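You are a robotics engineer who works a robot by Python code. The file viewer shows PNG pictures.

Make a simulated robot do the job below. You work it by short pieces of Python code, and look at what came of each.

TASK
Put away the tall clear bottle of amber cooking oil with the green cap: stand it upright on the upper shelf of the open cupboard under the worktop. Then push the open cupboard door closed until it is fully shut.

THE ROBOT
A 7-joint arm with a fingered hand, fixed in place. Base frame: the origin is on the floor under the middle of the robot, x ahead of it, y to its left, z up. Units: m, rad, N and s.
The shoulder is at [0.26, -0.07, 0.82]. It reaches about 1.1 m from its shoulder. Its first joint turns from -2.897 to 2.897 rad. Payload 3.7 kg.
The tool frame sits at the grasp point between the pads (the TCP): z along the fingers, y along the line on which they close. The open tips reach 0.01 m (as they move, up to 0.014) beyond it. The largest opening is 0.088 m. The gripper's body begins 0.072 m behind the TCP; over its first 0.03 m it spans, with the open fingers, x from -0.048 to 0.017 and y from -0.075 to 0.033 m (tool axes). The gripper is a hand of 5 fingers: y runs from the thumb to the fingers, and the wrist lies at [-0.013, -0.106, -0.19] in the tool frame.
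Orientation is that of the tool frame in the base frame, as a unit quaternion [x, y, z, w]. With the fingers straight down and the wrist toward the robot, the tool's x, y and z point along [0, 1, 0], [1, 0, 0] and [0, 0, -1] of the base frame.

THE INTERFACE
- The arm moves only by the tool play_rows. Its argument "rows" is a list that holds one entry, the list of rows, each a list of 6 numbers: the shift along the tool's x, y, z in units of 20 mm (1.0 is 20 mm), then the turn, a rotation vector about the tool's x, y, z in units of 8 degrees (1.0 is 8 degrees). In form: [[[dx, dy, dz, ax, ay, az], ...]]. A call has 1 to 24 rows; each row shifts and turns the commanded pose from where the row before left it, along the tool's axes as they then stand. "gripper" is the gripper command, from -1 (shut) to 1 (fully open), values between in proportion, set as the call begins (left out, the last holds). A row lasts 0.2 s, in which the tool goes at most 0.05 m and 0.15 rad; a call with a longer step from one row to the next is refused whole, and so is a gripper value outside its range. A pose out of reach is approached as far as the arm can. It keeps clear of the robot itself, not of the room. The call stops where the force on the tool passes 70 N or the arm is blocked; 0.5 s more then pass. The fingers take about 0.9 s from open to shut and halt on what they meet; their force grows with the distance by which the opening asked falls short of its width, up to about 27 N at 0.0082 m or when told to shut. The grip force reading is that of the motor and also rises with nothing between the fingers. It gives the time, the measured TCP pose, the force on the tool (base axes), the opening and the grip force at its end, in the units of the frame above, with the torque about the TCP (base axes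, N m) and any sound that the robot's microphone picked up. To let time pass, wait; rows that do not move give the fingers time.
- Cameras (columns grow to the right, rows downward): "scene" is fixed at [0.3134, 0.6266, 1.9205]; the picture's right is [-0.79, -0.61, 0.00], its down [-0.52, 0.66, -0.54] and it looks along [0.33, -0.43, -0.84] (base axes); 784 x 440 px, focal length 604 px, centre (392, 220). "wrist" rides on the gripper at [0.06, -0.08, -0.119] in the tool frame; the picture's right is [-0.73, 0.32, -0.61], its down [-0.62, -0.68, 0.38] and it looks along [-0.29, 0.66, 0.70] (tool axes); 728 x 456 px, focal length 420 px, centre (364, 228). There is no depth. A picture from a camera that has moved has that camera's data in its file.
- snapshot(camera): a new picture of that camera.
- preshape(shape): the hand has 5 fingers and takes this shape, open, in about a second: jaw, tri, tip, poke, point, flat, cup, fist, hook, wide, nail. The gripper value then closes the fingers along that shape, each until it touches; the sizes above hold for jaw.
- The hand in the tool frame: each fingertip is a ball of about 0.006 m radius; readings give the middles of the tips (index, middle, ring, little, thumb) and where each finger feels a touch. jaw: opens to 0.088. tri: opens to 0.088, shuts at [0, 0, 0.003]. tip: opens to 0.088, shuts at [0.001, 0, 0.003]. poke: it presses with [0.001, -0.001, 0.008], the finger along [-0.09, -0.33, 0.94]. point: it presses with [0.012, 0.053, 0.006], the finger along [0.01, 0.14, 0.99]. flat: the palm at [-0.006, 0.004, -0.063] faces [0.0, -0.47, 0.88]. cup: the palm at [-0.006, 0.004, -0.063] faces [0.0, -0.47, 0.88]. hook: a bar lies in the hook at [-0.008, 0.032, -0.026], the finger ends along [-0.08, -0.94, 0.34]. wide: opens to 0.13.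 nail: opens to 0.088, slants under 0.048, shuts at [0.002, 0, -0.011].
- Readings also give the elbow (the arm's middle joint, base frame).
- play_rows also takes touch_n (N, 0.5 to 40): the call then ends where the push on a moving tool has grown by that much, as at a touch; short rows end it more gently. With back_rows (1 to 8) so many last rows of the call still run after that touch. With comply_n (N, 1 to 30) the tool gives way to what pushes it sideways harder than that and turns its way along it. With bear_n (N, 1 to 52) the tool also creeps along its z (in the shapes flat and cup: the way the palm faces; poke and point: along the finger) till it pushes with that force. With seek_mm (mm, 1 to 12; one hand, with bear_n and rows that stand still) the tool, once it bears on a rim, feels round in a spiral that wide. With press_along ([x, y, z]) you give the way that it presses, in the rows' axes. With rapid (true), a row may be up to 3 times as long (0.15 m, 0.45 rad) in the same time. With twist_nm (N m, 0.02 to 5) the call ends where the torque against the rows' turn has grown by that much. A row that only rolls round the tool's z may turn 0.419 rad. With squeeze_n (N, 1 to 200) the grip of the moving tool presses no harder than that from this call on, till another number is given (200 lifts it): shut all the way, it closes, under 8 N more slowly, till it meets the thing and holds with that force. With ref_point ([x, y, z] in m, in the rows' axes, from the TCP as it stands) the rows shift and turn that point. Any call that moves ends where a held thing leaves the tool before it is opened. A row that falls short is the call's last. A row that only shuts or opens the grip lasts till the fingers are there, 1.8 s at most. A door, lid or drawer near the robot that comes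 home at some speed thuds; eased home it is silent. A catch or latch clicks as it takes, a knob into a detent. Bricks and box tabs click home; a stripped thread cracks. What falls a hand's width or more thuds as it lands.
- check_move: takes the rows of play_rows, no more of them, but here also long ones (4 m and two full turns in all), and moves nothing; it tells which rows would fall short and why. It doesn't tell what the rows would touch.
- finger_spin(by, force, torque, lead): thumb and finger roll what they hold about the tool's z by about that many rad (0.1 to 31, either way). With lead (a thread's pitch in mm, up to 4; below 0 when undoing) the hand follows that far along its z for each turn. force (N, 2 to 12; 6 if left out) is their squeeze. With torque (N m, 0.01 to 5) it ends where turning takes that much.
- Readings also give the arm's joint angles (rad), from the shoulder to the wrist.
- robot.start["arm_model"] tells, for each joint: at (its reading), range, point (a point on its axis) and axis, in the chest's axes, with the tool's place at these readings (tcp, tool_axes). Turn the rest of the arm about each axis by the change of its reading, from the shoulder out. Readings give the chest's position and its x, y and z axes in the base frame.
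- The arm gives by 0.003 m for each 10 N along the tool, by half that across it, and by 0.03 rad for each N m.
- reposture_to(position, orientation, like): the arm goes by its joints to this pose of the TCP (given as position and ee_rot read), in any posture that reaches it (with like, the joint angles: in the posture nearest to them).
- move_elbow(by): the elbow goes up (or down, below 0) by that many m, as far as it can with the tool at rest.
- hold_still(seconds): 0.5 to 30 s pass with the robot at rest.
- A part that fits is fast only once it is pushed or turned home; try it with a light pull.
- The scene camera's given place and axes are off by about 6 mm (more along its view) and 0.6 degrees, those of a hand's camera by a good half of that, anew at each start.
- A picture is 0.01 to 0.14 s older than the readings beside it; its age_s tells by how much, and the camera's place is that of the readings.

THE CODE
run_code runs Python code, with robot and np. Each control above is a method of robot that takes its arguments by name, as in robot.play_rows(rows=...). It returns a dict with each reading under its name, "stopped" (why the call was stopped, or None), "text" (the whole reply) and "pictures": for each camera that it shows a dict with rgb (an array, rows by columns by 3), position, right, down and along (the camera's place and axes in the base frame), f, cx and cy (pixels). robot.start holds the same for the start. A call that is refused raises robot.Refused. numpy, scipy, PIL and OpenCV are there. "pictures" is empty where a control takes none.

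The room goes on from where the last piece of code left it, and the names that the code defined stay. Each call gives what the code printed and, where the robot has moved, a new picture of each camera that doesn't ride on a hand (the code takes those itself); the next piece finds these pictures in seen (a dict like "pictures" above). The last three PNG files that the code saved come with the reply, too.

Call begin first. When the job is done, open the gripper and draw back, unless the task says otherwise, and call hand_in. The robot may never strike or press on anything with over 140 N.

Request:
begin()

```text
The code runs in /workdir/runs/start0.
clock: 0.0
position: [0.391, -0.2747, 1.1782]
ee_rot: [0.708, 0.706, 0.001, 0.0]
wrist_force: [-0.8, 0.6, 0.2]
wrist_torque: [-0.01, 0.0, -0.02]
width: 0.0878
grip_force: 0.0
shape: jaw
fingertips: [[0.0047, 0.0487, 0.0016], [-0.0087, 0.0497, 0.0033], [-0.0224, 0.0499, -0.0005], [-0.0359, 0.0483, -0.0159], [-0.0004, -0.0501, 0.0013]]
joint angles: [0.101, -0.717, -0.492, 1.876, 0.019, 1.358, -0.574]
elbow: [-0.0225, -0.0619, 1.1954]
chest position: [0.2602, -0.0001, 0.8195]
chest axes: [[1.0, 0.0, -0.0005], [0.0, 1.0, 0.0005], [0.0005, -0.0005, 1.0]]
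at 0 s; pictures: scene
```

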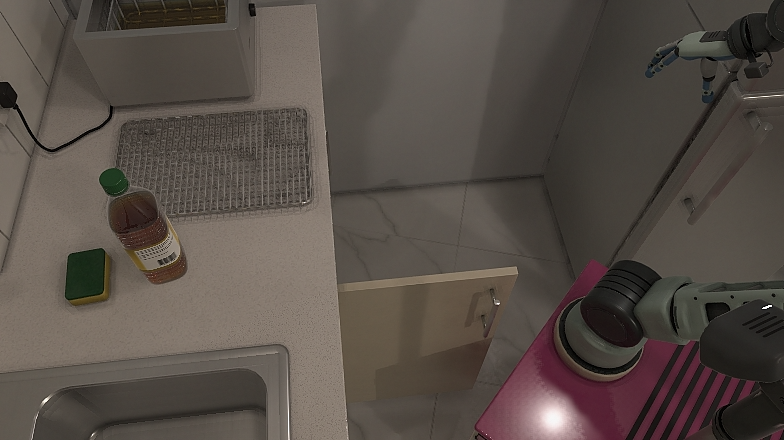

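```python
import numpy as np, json
from PIL import Image
s=robot.start
for k,v in s.items():
    if k!='pictures': print(k,v)
for k,v in s['pictures'].items(): print(k,{a:b for a,b in v.items() if a!='rgb'})
r=robot.snapshot(camera='wrist')
p=r['pictures']['wrist']; print({a:b for a,b in p.items() if a!='rgb'})
Image.fromarray(p['rgb']).save('w.png')
Image.fromarray(s['pictures']['scene']['rgb']).resize((1568,880),Image.LANCZOS).save('s.png')
```

```text
stopped None
text clock: 0.0
position: [0.391, -0.2747, 1.1782]
ee_rot: [0.708, 0.706, 0.001, 0.0]
wrist_force: [-0.8, 0.6, 0.2]
wrist_torque: [-0.01, 0.0, -0.02]
width: 0.0878
grip_force: 0.0
shape: jaw
fingertips: [[0.0047, 0.0487, 0.0016], [-0.0087, 0.0497, 0.0033], [-0.0224, 0.0499, -0.0005], [-0.0359, 0.0483, -0.0159], [-0.0004, -0.0501, 0.0013]]
joint angles: [0.101, -0.717, -0.492, 1.876, 0.019, 1.358, -0.574]
elbow: [-0.0225, -0.0619, 1.1954]
chest position: [0.2602, -0.0001, 0.8195]
chest axes: [[1.0, 0.0, -0.0005], [0.0, 1.0, 0.0005], [0.0005, -0.0005, 1.0]]
clock 0.0
position [0.391, -0.2747, 1.1782]
ee_rot [0.708, 0.706, 0.001, 0.0]
wrist_force [-0.8, 0.6, 0.2]
wrist_torque [-0.01, 0.0, -0.02]
width 0.0878
grip_force 0.0
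shape jaw
fingertips [[0.0047, 0.0487, 0.0016], [-0.0087, 0.0497, 0.0033], [-0.0224, 0.0499, -0.0005], [-0.0359, 0.0483, -0.0159], [-0.0004, -0.0501, 0.0013]]
joint angles [0.101, -0.717, -0.492, 1.876, 0.019, 1.358, -0.574]
elbow [-0.0225, -0.0619, 1.1954]
chest position [0.2602, -0.0001, 0.8195]
chest axes [[1.0, 0.0, -0.0005], [0.0, 1.0, 0.0005], [0.0005, -0.0005, 1.0]]
arm_model {'at': [0.10088, -0.71768, -0.49166, 1.87605, 0.0192, 1.35839, -0.57334], 'range': [[-2.86234, 2.86234], [-1.46608, 2.05949], [-2.56563, 2.56563], [0.03491, 2.56563], [-2.86234, 2.86234], [-2.00713, 2.00713], [-3.00197, 3.00197]], 'point': [[-0.0003, -0.0697, -0.1595], [-0.0004, -0.0696, 0.0005], [-0.092, -0.0603, 0.1059], [-0.2801, -0.061, 0.376], [-0.1951, -0.1354, 0.4566], [0.0247, -0.2848, 0.5487], [0.0669, -0.2849, 0.4928]], 'axis': [[0.0005, -0.0005, -1.0], [0.1006, 0.9949, -0.0005], [-0.6547, 0.0666, 0.7529], [0.4423, 0.8415, 0.3102], [0.7814, -0.5314, 0.3272], [0.4338, 0.8395, 0.3272], [0.6032, -0.0008, -0.7976]], 'slides': [False, False, False, False, False, False, False], 'tcp': [0.1309, -0.2724, 0.359], 'tool_axes': [[0.0014, 1.0, 0.0], [1.0, -0.0014, 0.0017], [0.0017, 0.0, -1.0]]}
scene {'position': array([0.3134, 0.6266, 1.9205]), 'right': array([-0.7893, -0.614 ,  0.    ]), 'down': array([-0.5158,  0.6631, -0.5424]), 'along': array([ 0.333 , -0.4282, -0.8401]), 'f': 604.4, 'cx': 392.0, 'cy': 220.0, 'age_s': 0.108}
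wrist {'position': array([ 0.3121, -0.2135,  1.2965]), 'right': array([ 0.3228, -0.7273,  0.6057]), 'down': array([-0.6825, -0.6223, -0.3834]), 'along': array([ 0.6557, -0.2897, -0.6972]), 'f': 419.9, 'cx': 364.0, 'cy': 228.0, 'age_s': 0.035}
{'position': array([ 0.3121, -0.2135,  1.2965]), 'right': array([ 0.3228, -0.7273,  0.6057]), 'down': array([-0.6825, -0.6223, -0.3834]), 'along': array([ 0.6557, -0.2897, -0.6972]), 'f': 419.9, 'cx': 364.0, 'cy': 228.0, 'age_s': 0.035}
at 0 s; pictures: w.png, s.png
```

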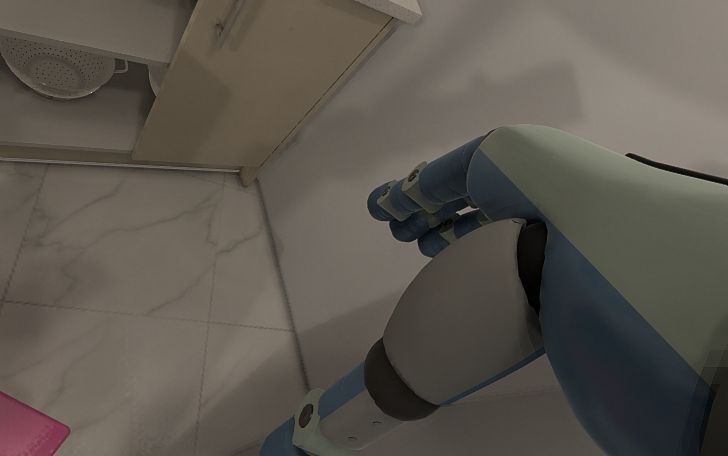

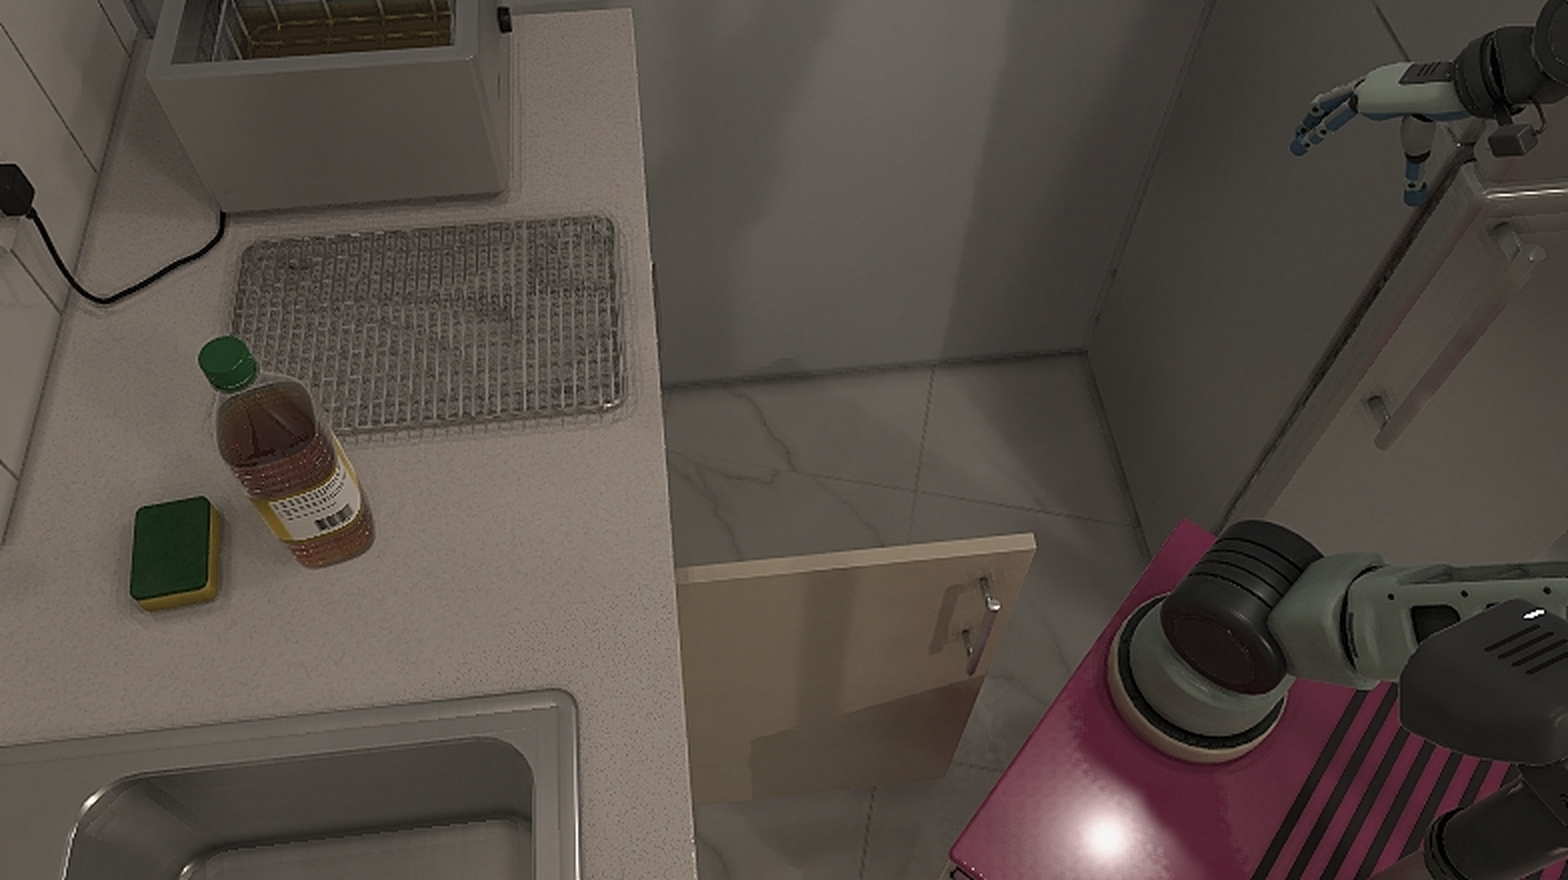

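```python
from scipy.spatial.transform import Rotation as Rot
np.set_printoptions(precision=4,suppress=True)
def ray(c,u,v):
    d=c['along']+c['right']*(u-c['cx'])/c['f']+c['down']*(v-c['cy'])/c['f']
    return np.array(c['position']),d/np.linalg.norm(d)
def onz(c,u,v,z):
    o,d=ray(c,u,v); return o+d*(z-o[2])/d[2]
def onplane(c,u,v,p,n):
    o,d=ray(c,u,v); return o+d*np.dot(np.array(p)-o,n)/np.dot(d,n)
def proj(c,P):
    q=np.array(P)-c['position']; z=q@c['along']
    return np.array([c['cx']+c['f']*(q@c['right'])/z,c['cy']+c['f']*(q@c['down'])/z])
def tri(obs):
    A=np.zeros((3,3));b=np.zeros(3)
    for c,u,v in obs:
        o,d=ray(c,u,v);M=np.eye(3)-np.outer(d,d);A+=M;b+=M@o
    P=np.linalg.solve(A,b)
    return P,[proj(c,P)-[u,v] for c,u,v in obs]
S0=robot.start['pictures']['scene']; W0=p
for z in (0.85,0.9):
  print('z',z)
  for n,(u,v) in dict(edge0=(316,5),edge1=(347,435),bottlebase=(166,268),sponge=(88,280),doorTopEnd=(517,268),doorTopHinge=(339,286),wall0=(0,272),wall1=(70,25),rack=(310,205),fryer=(252,96),sink=(288,347)).items():
    print(n,onz(S0,u,v,z))
for n,(u,v) in dict(f0=(332,193),f1=(543,176),f2=(573,278)).items(): print(n,onz(S0,u,v,0))
for n,(u,v) in dict(f0=(246,186),f1=(308,390),f2=(0,160)).items(): print(n,onz(W0,u,v,0))
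print(tri([(S0,316,4),(W0,422,14)]))
```

```text
z 0.85
edge0 [ 1.3319 -0.3442  0.85  ]
edge1 [0.5292 0.4747 0.85  ]
bottlebase [1.0251 0.4497 0.85  ]
sponge [1.1263 0.5625 0.85  ]
doorTopEnd [0.4695 0.0175 0.85  ]
doorTopHinge [0.7251 0.2672 0.85  ]
wall0 [1.2798 0.6593 0.85  ]
wall1 [1.794  0.1196 0.85  ]
rack [0.8999 0.1586 0.85  ]
fryer [1.2265 0.0067 0.85  ]
sink [0.7178 0.421  0.85  ]
z 0.9
edge0 [ 1.2844 -0.2988  0.9   ]
edge1 [0.5192 0.4818 0.9   ]
bottlebase [0.9919 0.458  0.9   ]
sponge [1.0883 0.5655 0.9   ]
doorTopEnd [0.4622 0.0459 0.9   ]
doorTopHinge [0.7059 0.284  0.9   ]
wall0 [1.2347 0.6578 0.9   ]
wall1 [1.7249 0.1432 0.9   ]
rack [0.8725 0.1805 0.9   ]
fryer [1.1838 0.0357 0.9   ]
sink [0.6989 0.4306 0.9   ]
f0 [ 1.3359 -0.3076  0.    ]
f1 [ 0.7292 -0.8843  0.    ]
f2 [ 0.4149 -0.554   0.    ]
f0 [ 1.3024 -0.2496  0.    ]
f1 [ 0.8013 -0.8195  0.    ]
f2 [ 0.8557  0.2799 -0.    ]
(array([ 1.2667, -0.2816,  0.9182]), [array([-0.0559,  1.1862]), array([ 1.3564, -0.2997])])
at 0 s; pictures: none, as the robot has not moved
```

```python
a=onz(S0,316,5,0.915);b=onz(S0,347,435,0.915)
V=(b-a)/np.linalg.norm(b-a);U=np.array([V[1],-V[0],0]);Z=np.array([0,0,1.])
C=np.array([U,V,Z]).T  # counter->base
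print(U,V,C.T@a,C.T@b)
def toC(P): return C.T@np.array(P)
def toB(P): return C@np.array(P)
for n,(u,v) in dict(c0=(735,85),c1=(620,255),c2=(605,2),h0=(755,120),h1=(690,202)).items(): print(n,toC(onplane(S0,u,v,U*-0.09,U)))
for n,(u,v) in dict(f0=(332,193),f1=(543,176),f2=(573,278)).items(): print(n,toC(onz(S0,u,v,0)))
for n,(u,v) in dict(p0=(592,261),p1=(476,428)).items(): print(n,toC(onz(S0,u,v,0.62)),onz(S0,u,v,0.62))
AM=robot.start['arm_model'];CH=np.array(robot.start['chest position'])
def fk(q):
    R=np.eye(3);t=np.zeros(3);pts=[];axs=[]
    for i in range(7):
        p=np.array(AM['point'][i]);ax=np.array(AM['axis'][i]);ax=ax/np.linalg.norm(ax)
        pts.append(R@p+t+CH);axs.append(R@ax)
        Ri=Rot.from_rotvec(ax*(q[i]-AM['at'][i])).as_matrix()
        t=t+R@(p-Ri@p);R=R@Ri
    return np.array(pts),R@np.array(AM['tcp'])+t+CH,R@np.array(AM['tool_axes']).T,np.array(axs)
pts,tcp,Rt,axs=fk(robot.start['joint angles'])
print(pts@C,toC(tcp))
print('links',np.linalg.norm(np.diff(pts,axis=0),axis=1))
for n,(u,v) in dict(sh=(200,0),sh2=(168,62),sh3=(0,20),bot=(133,153),bot2=(0,145)).items(): print(n,toC(onplane(W0,u,v,U*0.74,U)))
```

```text
[0.7141 0.7    0.    ] [-0.7     0.7141  0.    ] [ 0.7073 -1.0928  0.915 ] [ 0.7073 -0.0157  0.915 ]
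c0 [-0.09   -0.54    1.0846]
c1 [-0.09   -0.5529  0.3996]
c2 [-0.09   -1.1192  0.8348]
h0 [-0.09   -0.4507  1.0834]
h1 [-0.09   -0.4604  0.8027]
f0 [ 0.7387 -1.1548  0.    ]
f1 [-0.0983 -1.142   0.    ]
f2 [-0.0916 -0.686   0.    ]
p0 [ 0.0927 -0.4312  0.62  ] [ 0.368  -0.2431  0.62  ]
p1 [ 0.4509 -0.0706  0.62  ] [0.3714 0.2652 0.62  ]
[[ 0.1367 -0.2318  0.66  ]
 [ 0.1367 -0.2316  0.82  ]
 [ 0.0779 -0.1609  0.9255]
 [-0.0568 -0.0299  1.1957]
 [-0.0482 -0.1426  1.2762]
 [ 0.0041 -0.4032  1.3681]
 [ 0.0341 -0.4328  1.3122]] [ 0.0885 -0.4687  1.1784]
links [0.16   0.14   0.3291 0.1388 0.2813 0.07  ]
sh [ 0.74   -0.6701  0.744 ]
sh2 [ 0.74   -0.6612  0.5704]
sh3 [ 0.74   -0.396   0.5828]
bot [ 0.74   -0.67    0.1978]
bot2 [ 0.74   -0.3964  0.188 ]
at 0 s; pictures: none, as the robot has not moved
```

```python
ST={}
def upd(r):
    global ST
    ST=r;return r
ST=robot.start
def pose():
    return toC(ST['position']), C.T@Rot.from_quat(ST['ee_rot']).as_matrix()
def handR(yaw,pitch=0,roll=0):
    # x up, hand axis (0,.603,.798) along +u; then roll about hand axis, pitch down, yaw left (deg). In counter frame
    R0=np.array([[0,0,1.],[0.603,-0.798,0],[0.798,0.603,0]]).T
    R0=Rot.from_matrix(R0).as_matrix()
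    return Rot.from_euler('ZYX',[yaw,pitch,roll],degrees=True).as_matrix()@R0
def mkrows(p0,R0,p1,R1,step=0.03,ang=0.1,n=None):
    rv=Rot.from_matrix(R0.T@R1).as_rotvec()
    if n is None: n=max(1,int(np.ceil(max(np.linalg.norm(p1-p0)/step,np.linalg.norm(rv)/ang))))
    rows=[];R=R0
    for i in range(n):
        rows.append(list(R.T@(p1-p0)/n/0.02)+list(rv/n/np.radians(8)))
        R=R@Rot.from_rotvec(rv/n).as_matrix()
    return [[float(x) for x in r] for r in rows]
def show(r=None):
    r=r or ST
    p,R=pose()
    q=r['joint angles']
    print('t',r['clock'],'p',p,'x',R[:,0],'hand',R@[0,.603,.798],'F',toC(r['wrist_force']),'T',toC(r['wrist_torque']),'w',r['width'],'g',r['grip_force'],'stop',r.get('stopped'))
    print('  q',q,'elbow',toC(r['elbow']),'wrist',toC(fk(q)[0][5]), {k:v for k,v in r.items() if 'sound' in k or 'touch' in k})
def go(p1,R1=None,step=0.03,ang=0.1,**kw):
    p0,R0=pose()
    if R1 is None:R1=R0
    rows=mkrows(p0,R0,np.array(p1,float),R1,step,ang)
    for i in range(0,len(rows),24):
        r=upd(robot.play_rows(rows=[rows[i:i+24]],**kw))
        if r['stopped']:break
    show();return r
def chk(p1,R1=None,n=6):
    p0,R0=pose()
    if R1 is None:R1=R0
    r=robot.check_move(rows=[mkrows(p0,R0,np.array(p1,float),R1,n=n)]);print(r['text']);return r
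PICS={}
def snap(name,cam='wrist',scale=1.5,save=True):
    c=robot.snapshot(camera=cam)['pictures'][cam]
    c=dict(c)
    PICS[name]=c
    if save:
        im=Image.fromarray(c['rgb']);im.resize((int(im.width*scale),int(im.height*scale)),Image.LANCZOS).save(name+'.png')
    return c
def crop(c,u0,v0,u1,v1,s,name,gain=1.5):
    from PIL import ImageDraw
    a=np.clip(c['rgb'].astype(float)*gain,0,255).astype(np.uint8)
    im=Image.fromarray(a).crop((u0,v0,u1,v1)).resize(((u1-u0)*s,(v1-v0)*s),Image.BICUBIC)
    d=ImageDraw.Draw(im);st=10 if u1-u0<200 else 20 if u1-u0<400 else 50
    for u in range(-(-u0//st)*st,u1,st): d.line([((u-u0+.5)*s,0),((u-u0+.5)*s,8)],fill='yellow');d.text(((u-u0)*s,10),str(u),fill='yellow')
    for v in range(-(-v0//st)*st,v1,st): d.line([(0,(v-v0+.5)*s),(8,(v-v0+.5)*s)],fill='yellow');d.text((10,(v-v0)*s),str(v),fill='yellow')
    im.save(name+'.png')
from scipy.optimize import least_squares
LIM=np.array(AM['range'])
def ik(p,R,q0,w=0.003):
    pb=toB(p);Rb=C@R
    def f(q):
        _,t,Rq,_=fk(q)
        return np.r_[t-pb,0.3*Rot.from_matrix(Rq@Rb.T).as_rotvec(),w*(q-q0)]
    s=least_squares(f,np.clip(q0,LIM[:,0]+.01,LIM[:,1]-.01),bounds=(LIM[:,0],LIM[:,1]))
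    return s.x,np.linalg.norm(s.fun[:6])
q=np.array(ST['joint angles'])
for P,R in [((0.35,-0.52,1.1),handR(0,35)),((0.40,-0.52,0.9),handR(0,20)),((0.82,-0.5,0.7),handR(0,0))]:
    q,e=ik(np.array(P),R,q);print(q,e);print(fk(q)[0]@C)
chk((0.35,-0.52,1.1),handR(0,35))
crop(S0,60,150,220,310,6,'b')
```

```text
[ 0.0195 -0.34   -0.5054  2.116   0.837   1.1619 -0.0133] 2.754812191985387e-05
[[ 0.1367 -0.2318  0.66  ]
 [ 0.1367 -0.2316  0.82  ]
 [ 0.1041 -0.1983  0.9519]
 [ 0.0375 -0.1591  1.2719]
 [ 0.0765 -0.292   1.2803]
 [ 0.1664 -0.55    1.2133]
 [ 0.2238 -0.5499  1.173 ]]
[ 0.086   0.0487 -0.545   2.5182  1.5202  1.213  -0.9476] 8.492110229728065e-05
[[ 0.1367 -0.2318  0.66  ]
 [ 0.1367 -0.2316  0.82  ]
 [ 0.1412 -0.2367  0.9598]
 [ 0.1584 -0.2898  1.2842]
 [ 0.1739 -0.3964  1.1967]
 [ 0.1934 -0.55    0.9619]
 [ 0.2592 -0.5499  0.9379]]
[-0.2813  0.9182 -0.0919  1.9327  2.578   1.3599 -1.3529] 6.452467990184382e-05
[[ 0.1367 -0.2318  0.66  ]
 [ 0.1367 -0.2316  0.82  ]
 [ 0.2346 -0.2843  0.905 ]
 [ 0.4835 -0.4225  1.0703]
 [ 0.5458 -0.4706  0.956 ]
 [ 0.6047 -0.5301  0.6874]
 [ 0.6747 -0.5299  0.6875]]
every row is in reach
fingertips at the last pose, as now bent (base frame): [[0.661, -0.131, 1.086], [0.656, -0.136, 1.074], [0.651, -0.145, 1.064], [0.643, -0.164, 1.061], [0.569, -0.112, 1.117]]
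at 0 s; pictures: scene, b.png
```

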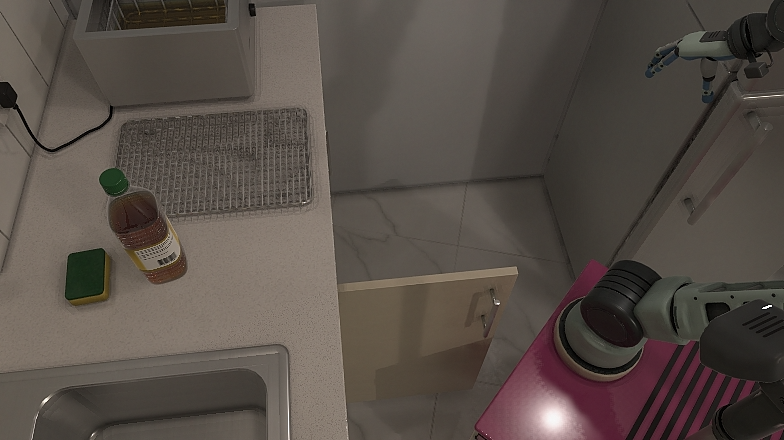

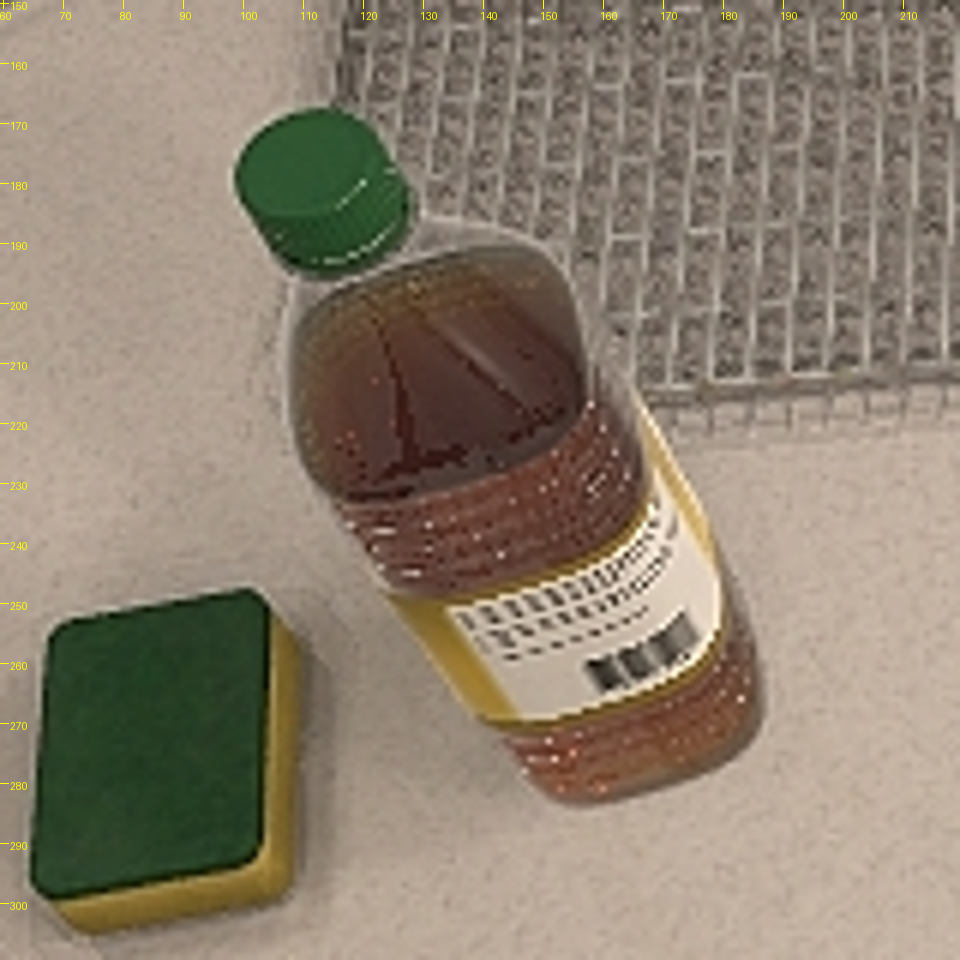

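```python
go((0.35,-0.52,1.15),handR(0,25))
snap('w1')
```

```text
t 3.7 p [ 0.3522 -0.5196  1.1493] x [ 0.4245 -0.002   0.9054] hand [ 0.9056  0.0021 -0.4246] F [-0.5699  0.4186 -0.5   ] T [ 0.    0.   -0.02] w 0.0878 g 0.1 stop None
  q [-0.052, -0.38, -0.565, 2.084, 0.967, 1.178, -0.023] elbow [ 0.0165 -0.1558  1.2661] wrist [ 0.1521 -0.5468  1.2311] {}
at 4 s; pictures: scene, w1.png
```

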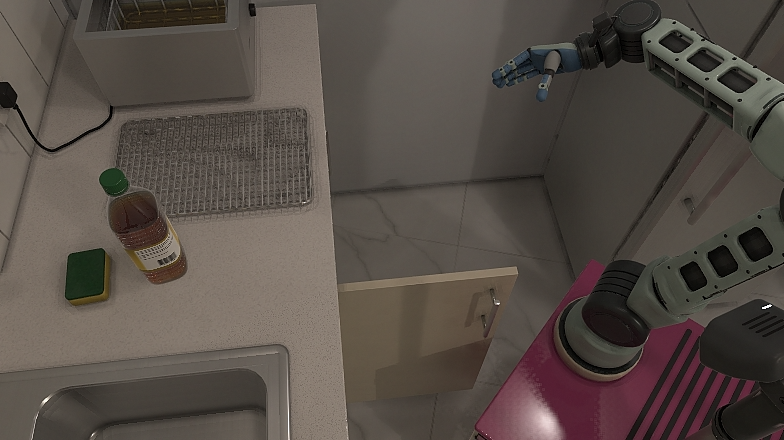

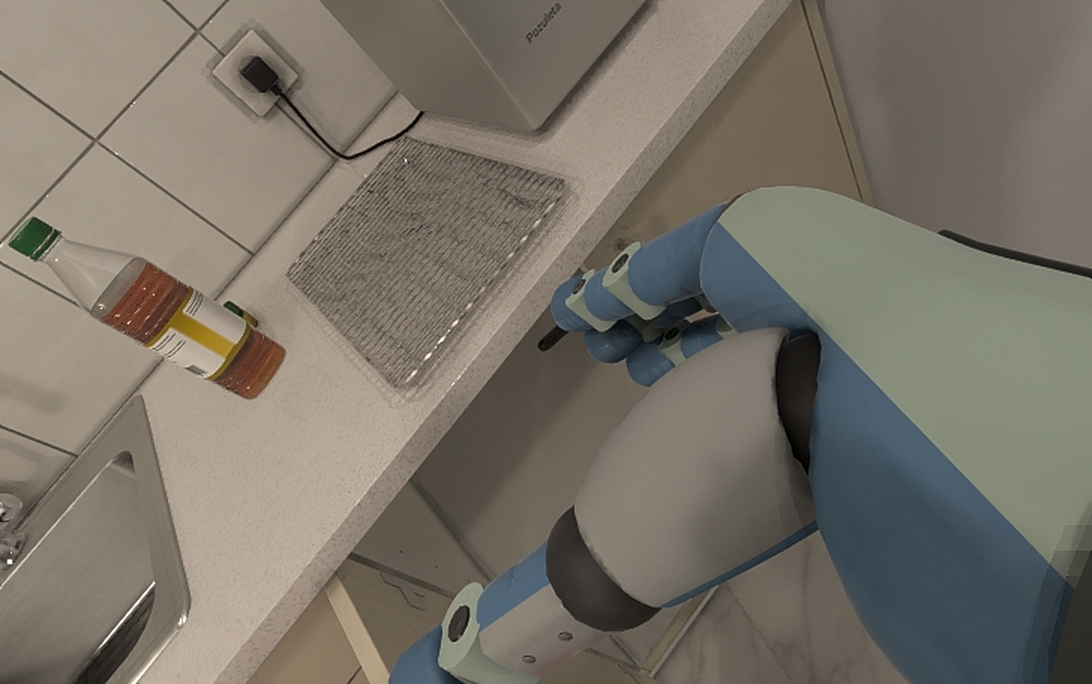

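```python
chk((0.5,-0.55,0.78),handR(0,30))
go((0.48,-0.55,0.95),handR(0,30))
snap('w2')
go((0.5,-0.55,0.76),handR(0,30))
snap('w3')
```

```text
every row is in reach
fingertips at the last pose, as now bent (base frame): [[0.79, -0.049, 0.77], [0.786, -0.054, 0.757], [0.781, -0.061, 0.746], [0.773, -0.08, 0.742], [0.696, -0.032, 0.796]]
t 5.7 p [ 0.4805 -0.5497  0.9499] x [0.4976 0.0064 0.8674] hand [ 0.8676 -0.0016 -0.4977] F [-0.2828 -0.0028 -1.    ] T [-0.0209 -0.0356  0.02  ] w 0.0879 g 0.1 stop None
  q [-0.169, -0.009, -0.552, 2.295, 1.386, 0.937, -0.552] elbow [ 0.153  -0.2679  1.2876] wrist [ 0.2871 -0.5779  1.0469] {}
t 7.6 p [ 0.4997 -0.5495  0.7595] x [ 0.5008 -0.0028  0.8655] hand [ 0.8657 -0.0023 -0.5009] F [ 1.1313  0.0113 -0.3   ] T [-0.0144  0.0281 -0.04  ] w 0.0879 g 0.0 stop None
  q [-0.115, 0.433, -0.515, 2.431, 1.841, 1.129, -1.141] elbow [ 0.3031 -0.3871  1.2282] wrist [ 0.3069 -0.578   0.8585] {}
at 8 s; pictures: scene, w2.png, w3.png
```

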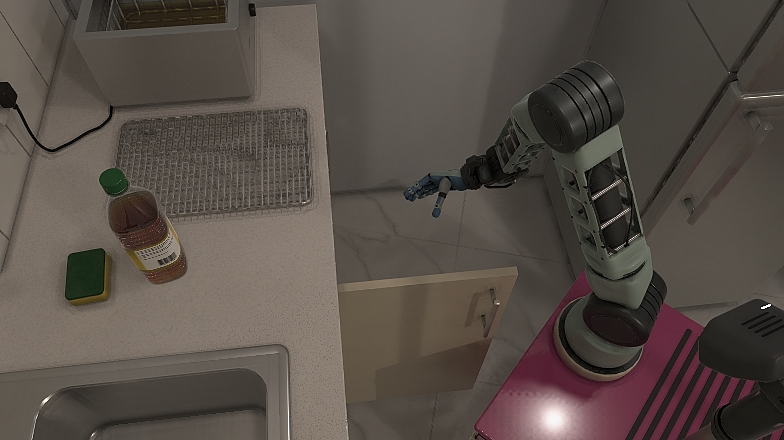

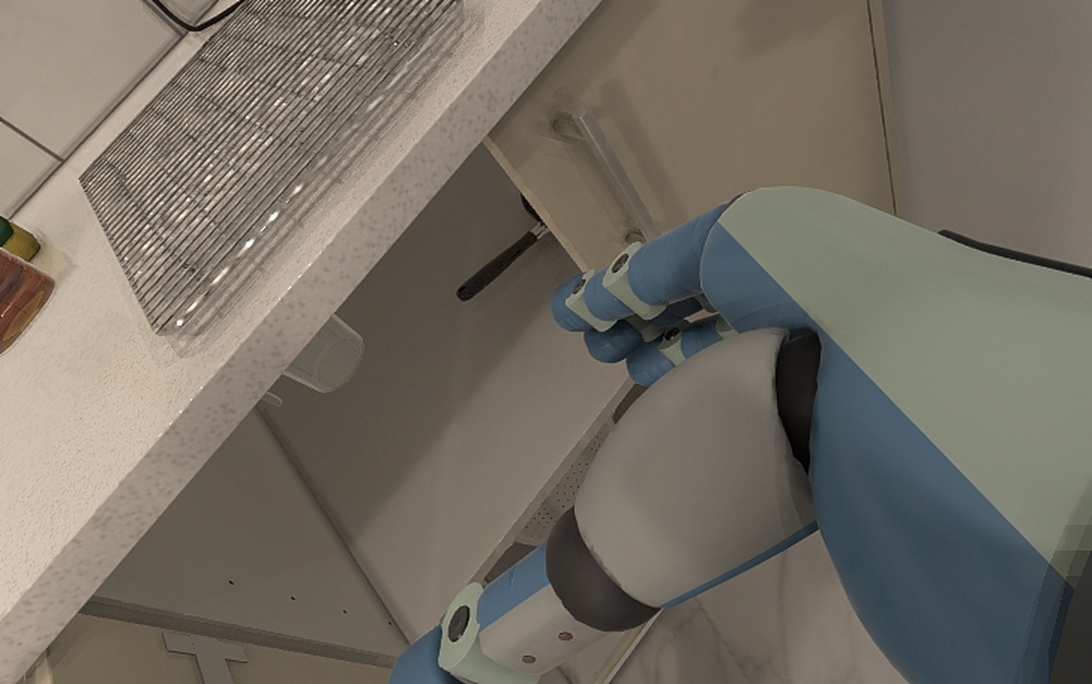

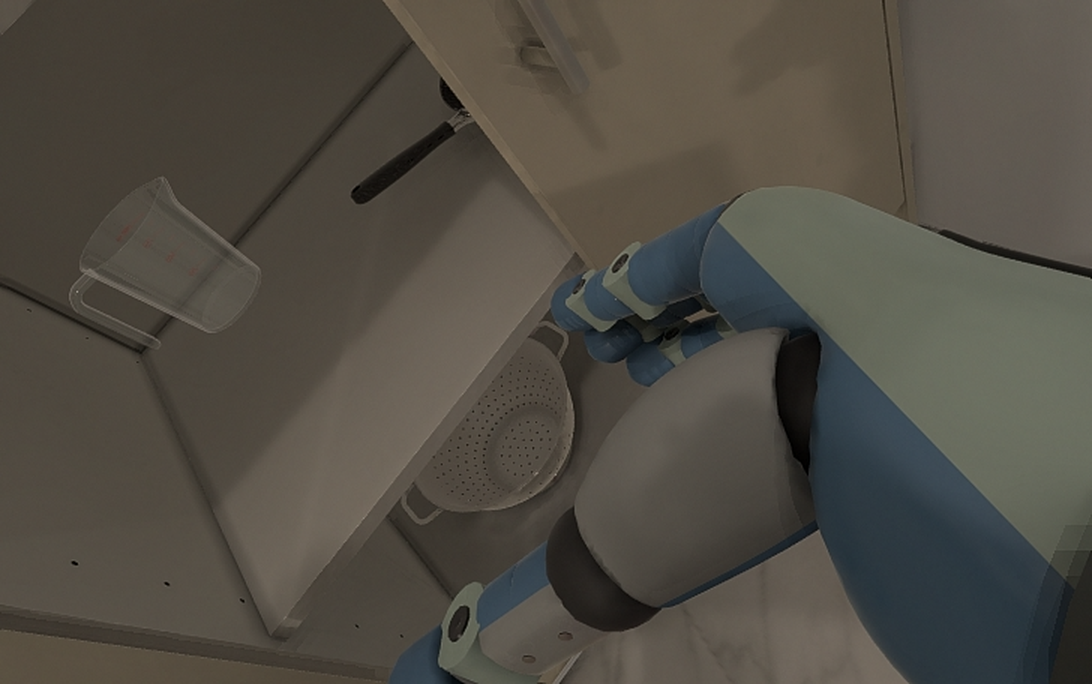

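```python
go((0.52,-0.53,0.70),handR(0,5))
snap('w4')
crop(PICS['w3'],0,0,728,456,2,'c3',1.8)
crop(PICS['w4'],0,0,728,456,2,'c4',1.8)
crop(PICS['w2'],0,0,728,456,2,'c2',1.5)
```

```text
t 9.2 p [ 0.5194 -0.5304  0.7013] x [ 0.0876 -0.003   0.9962] hand [ 0.9964 -0.0039 -0.0876] F [ 0.6371 -0.0644 -0.4   ] T [ 0.0074 -0.0353  0.01  ] w 0.0879 g 0.0 stop None
  q [0.04, 0.806, -0.307, 2.443, 2.105, 1.717, -1.529] elbow [ 0.3731 -0.5056  1.1141] wrist [ 0.3031 -0.5583  0.7088] {}
at 9 s; pictures: scene, c3.png, c4.png, c2.png
```

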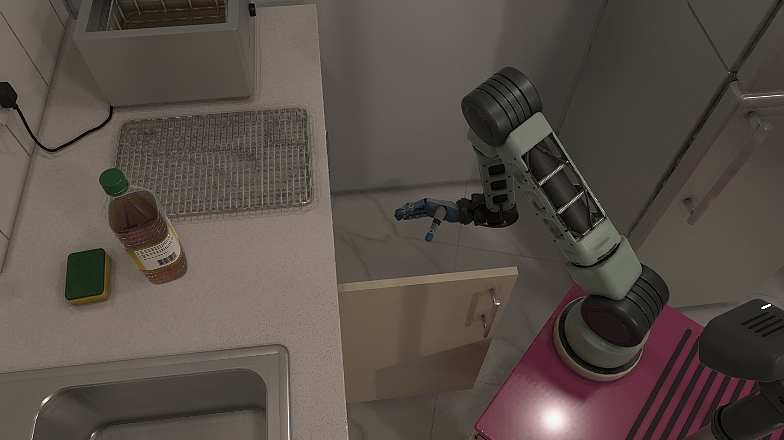

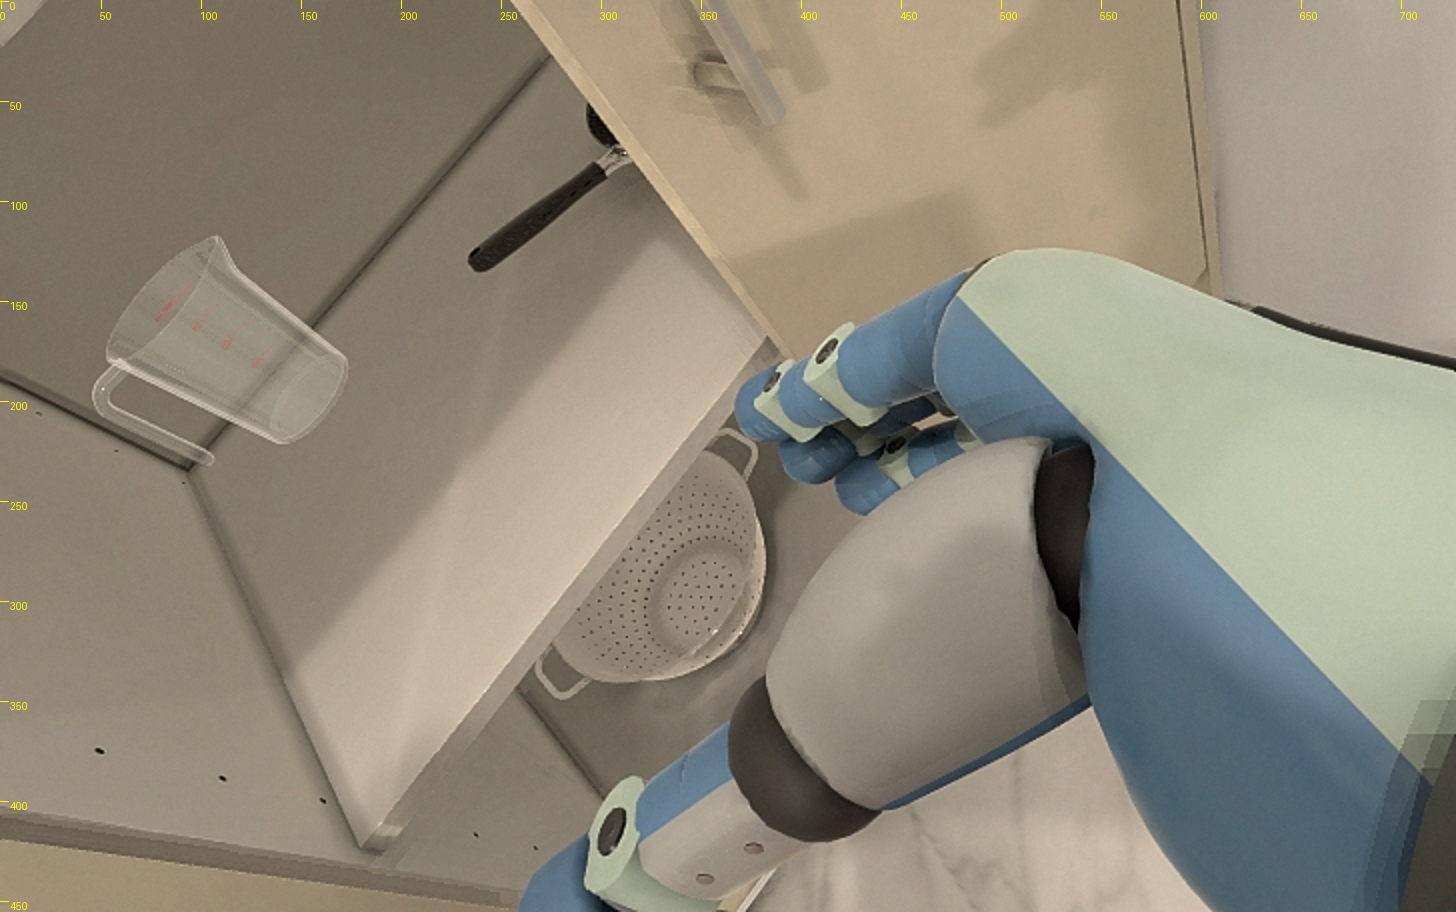

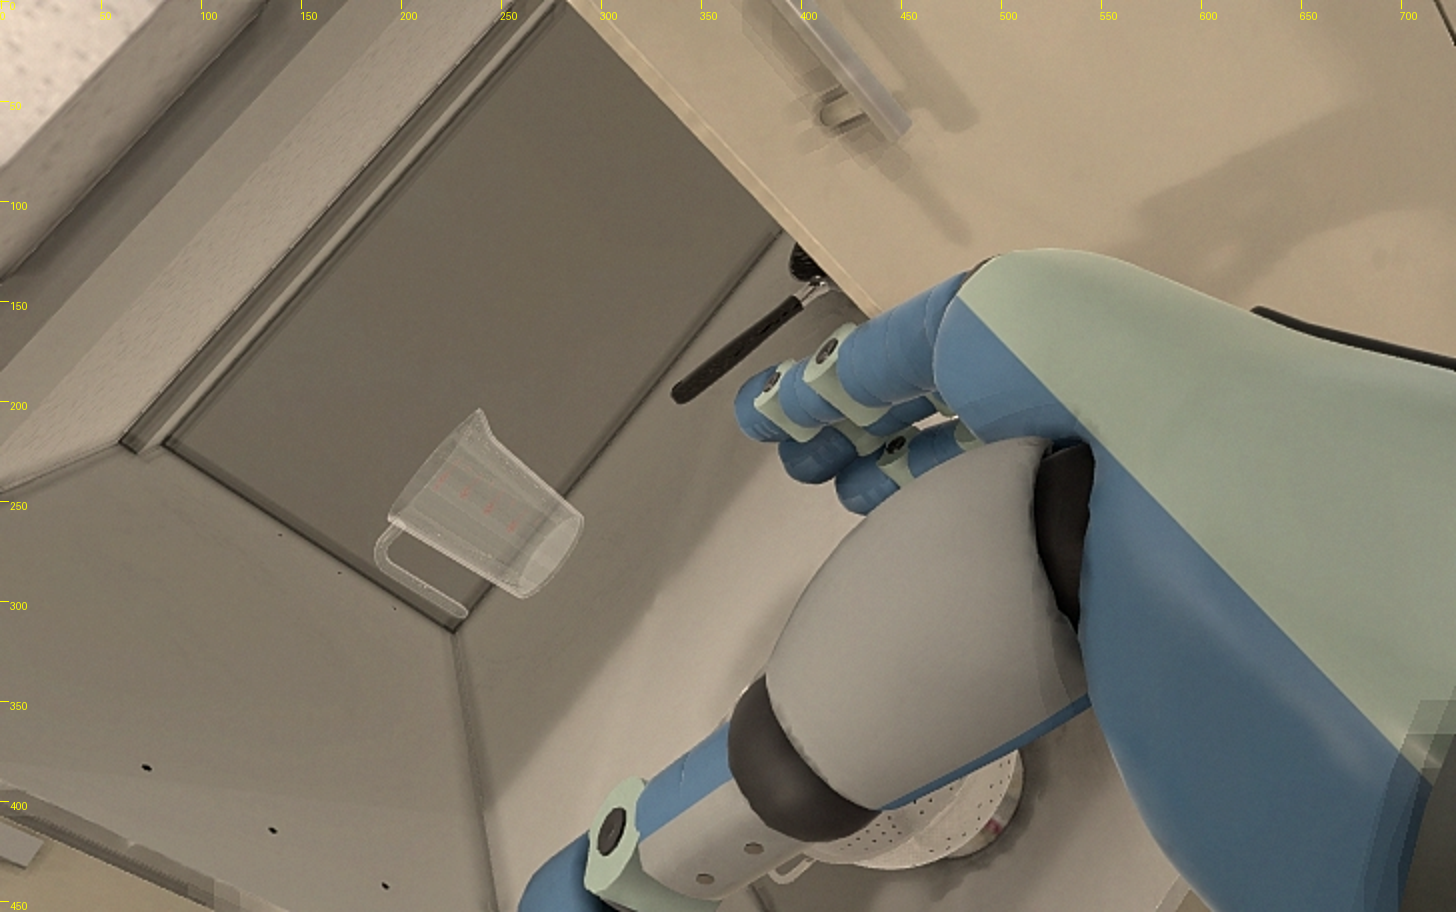

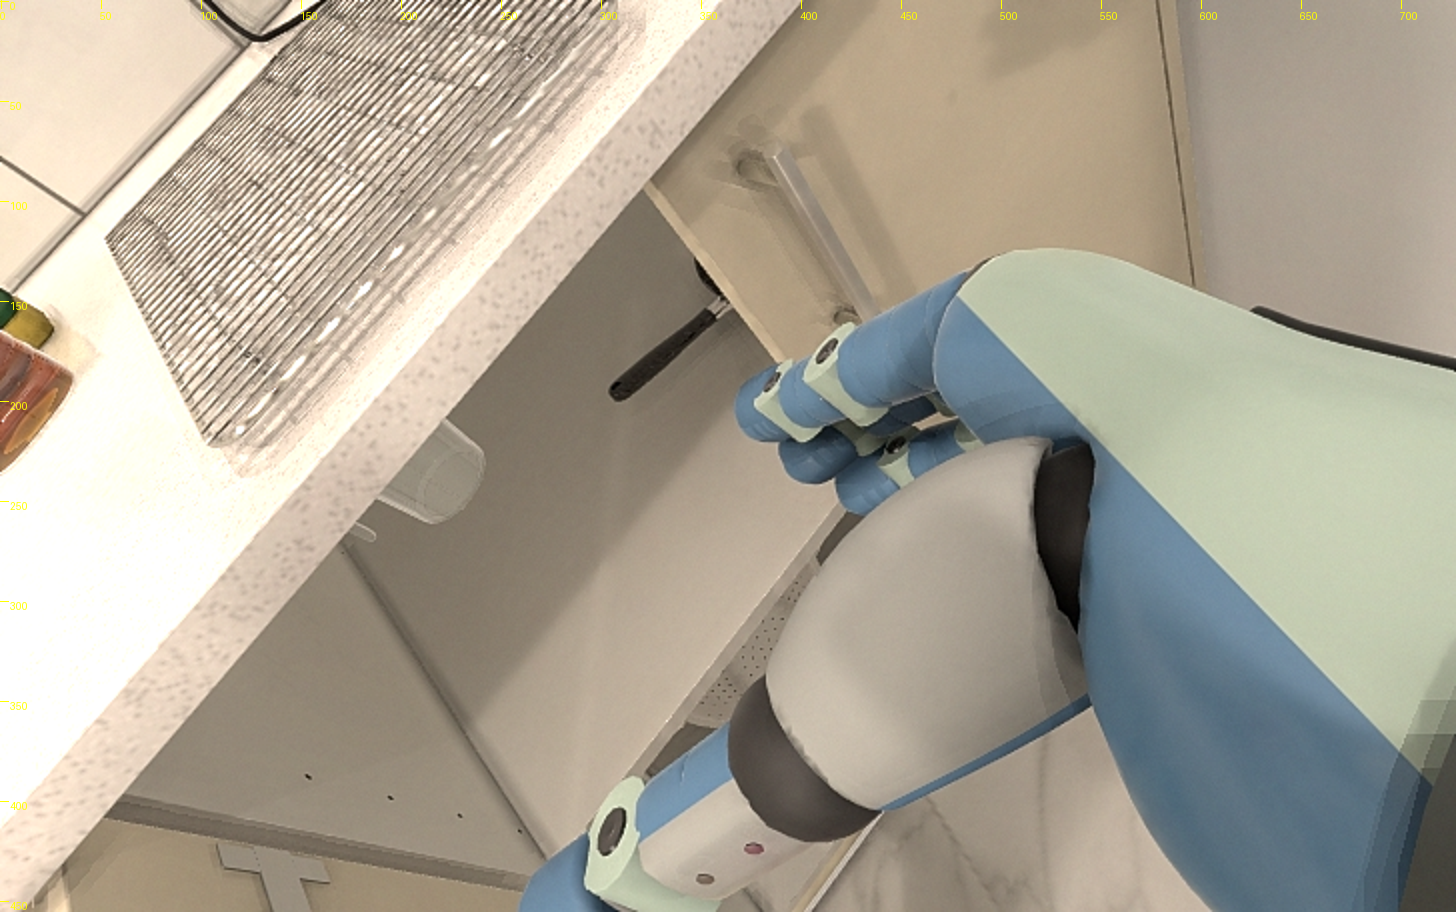

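```python
w1,w2,w3,w4=[PICS[k] for k in ('w1','w2','w3','w4')]
def T(n,obs):
    P,e=tri(obs);print(n,toC(P),np.round(e,1).tolist());return toC(P)
T('panhandle',[(w2,308,196),(w3,238,130),(w4,339,197)])
T('hole1',[(w2,154,388),(w3,49.5,375),(w4,73,383.5)])
T('hole2',[(w2,195,398.5),(w3,111,389),(w4,136.5,415)])
T('hole3',[(w2,230,407.5),(w3,161.5,400),(w4,192.5,443)])
T('backcorner',[(w3,94,234),(w4,227,316)])
T('jugspout',[(w3,108,118),(w4,239.5,205)])
T('jughandle',[(w2,186,268),(w3,105,230),(w4,232,306)])
T('cap',[(S0,111,176.5),(w1,15,155)])
def line2(n,obs):
    # line along V: solve u,z
    A=[];b=[]
    for c,u,v in obs:
        o,d=ray(c,u,v);o=toC(o);d=toC(d);nn=np.array([d[2],-d[0]]);nn/=np.linalg.norm(nn);A.append(nn);b.append(nn@o[[0,2]])
    x=np.linalg.lstsq(np.array(A),np.array(b),rcond=None)[0];print(n,x,np.array(A)@x-b)
line2('shelf front',[(w3,383,169),(w3,300,273),(w3,186,419),(w2,420,256),(w2,320,381),(W0,168,62),(W0,0,19)])
line2('top bottom edge',[(w4,0,143),(w4,135,0),(w2,323,93),(w2,55,408),(w2,400,0)])
line2('top upper edge',[(w4,0,83),(w4,78,0),(w2,358,0),(w2,0,412),(S0,316,5),(S0,347,435)])
for n,(u,v) in dict(a=(0,186),b=(178,0),c=(0,168),d=(160,0)).items(): print(n,toC(onplane(w4,u,v,U*0.75,U)),toC(onz(w4,u,v,0.86)))
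for c,u,v in [(w2,323,93),(w2,385,180),(w3,256,0),(w3,383,169),(w4,283,0),(w4,432,160)]: print(toC(onplane(c,u,v,U*0.75,U)))
crop(w1,0,130,220,290,6,'b1',1.3)
```

```text
panhandle [ 1.0019 -0.6194  0.5878] [[-0.3, 0.3], [-0.0, -0.1], [0.4, -0.3]]
hole1 [ 0.7849 -0.3154  0.7186] [[21.2, 5.6], [-51.1, -9.8], [16.2, 5.6]]
hole2 [ 0.7828 -0.3166  0.6592] [[18.2, 5.0], [-40.5, -7.9], [13.3, 4.2]]
hole3 [ 0.7798 -0.3184  0.601 ] [[15.8, 4.4], [-33.3, -6.1], [11.4, 2.8]]
backcorner [ 1.3011 -0.2998  0.5253] [[-0.4, 0.3], [0.3, -0.2]]
jugspout [ 1.2052 -0.5084  0.6694] [[-0.1, 0.0], [0.1, -0.0]]
jughandle [ 1.2025 -0.3448  0.5561] [[0.3, 0.2], [-0.5, -0.7], [0.1, 0.5]]
cap [ 1.0181 -0.3603  1.19  ] [[1.3, 3.1], [-0.8, -3.4]]
shelf front [0.7512 0.5514] [-0.0034 -0.0041 -0.0072 -0.0029 -0.0019  0.0046  0.0149]
top bottom edge [0.7231 0.8704] [ 0.     -0.0001  0.0004 -0.0035  0.0032]
top upper edge [0.7145 0.8976] [-0.0081 -0.0075  0.0107  0.0065 -0.0064 -0.0064]
a [ 0.75   -0.4315  0.8609] [ 0.7461 -0.4326  0.86  ]
b [ 0.75   -0.6169  0.8585] [ 0.7564 -0.6183  0.86  ]
c [ 0.75   -0.4418  0.8682] [ 0.7184 -0.45    0.86  ]
d [ 0.75   -0.6075  0.8668] [ 0.7233 -0.6024  0.86  ]
[ 0.75   -0.6798  0.8548]
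[ 0.75   -0.6756  0.7095]
[ 0.75   -0.6772  0.77  ]
[ 0.75   -0.6752  0.5479]
[ 0.75   -0.6767  0.8054]
[ 0.75   -0.6742  0.6129]
at 9 s; pictures: b1.png
```

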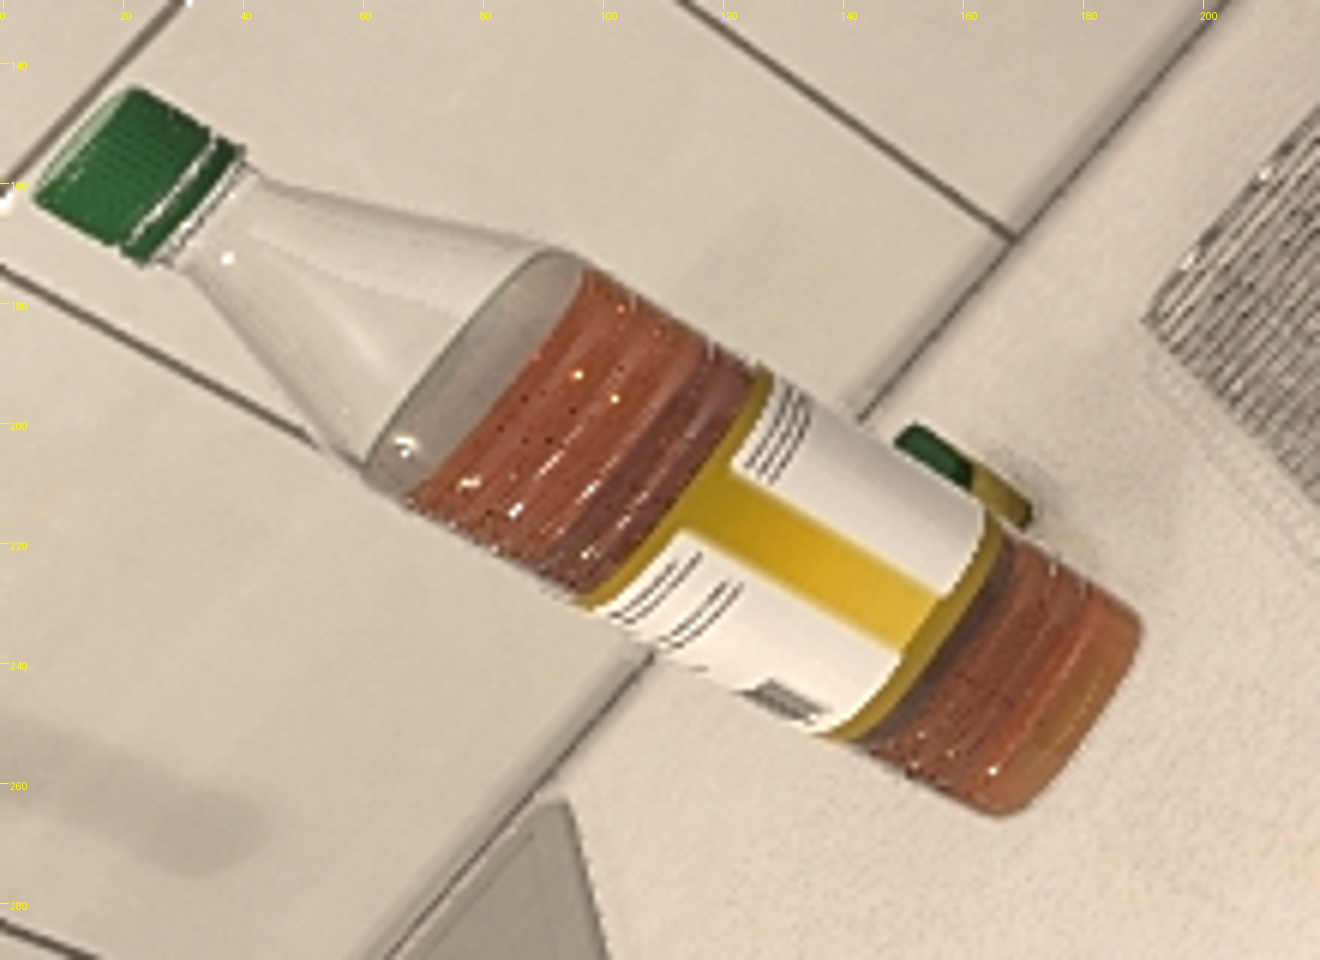

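```python
T('hole',[(w2,154,388),(w4,73,383.5)])
T('hole2',[(w2,195,398.5),(w3,49.5,375),(w4,136.5,415)])
T('hole3',[(w2,230,407.5),(w3,111,389),(w4,192.5,443)])
T('hole4',[(w2,260,415.5),(w3,161.5,400)])
line2('shelf front',[(w3,383,169),(w3,300,273),(w3,186,419),(w2,420,256),(w2,320,381)])
for c,u,v in [(w3,186,419),(w3,180,422),(w3,143,336),(w3,94,234),(w2,270,428),(w2,172,273),(w4,227,316),(w4,248,455)]:
    print(toC(onplane(c,u,v,V*-0.305,V)))
crop(W0,0,0,260,200,5,'c0',2.2)
crop(w3,120,340,280,456,7,'c3',2.2)
crop(w4,0,0,260,260,4,'c4',2.0)
```

```text
hole [ 0.8083 -0.3011  0.7298] [[-0.1, 0.3], [0.3, -0.3]]
hole2 [ 0.809 -0.301  0.665] [[-0.1, 0.2], [-0.1, 0.5], [0.5, -0.6]]
hole3 [ 0.8077 -0.3015  0.6012] [[-0.2, 0.3], [0.1, 0.4], [0.4, -0.8]]
hole4 [ 0.8048 -0.3036  0.5394] [[0.1, -0.1], [-0.1, 0.2]]
shelf front [0.7568 0.5391] [ 0.0015  0.0008 -0.0024 -0.0004  0.0005]
[ 0.777  -0.305   0.5158]
[ 0.7697 -0.305   0.5275]
[ 0.9416 -0.305   0.5242]
[ 1.2858 -0.305   0.5313]
[ 0.7772 -0.305   0.5366]
[ 1.2598 -0.305   0.5398]
[ 1.2775 -0.305   0.5318]
[ 0.827  -0.305   0.5309]
at 9 s; pictures: c0.png, c3.png, c4.png
```

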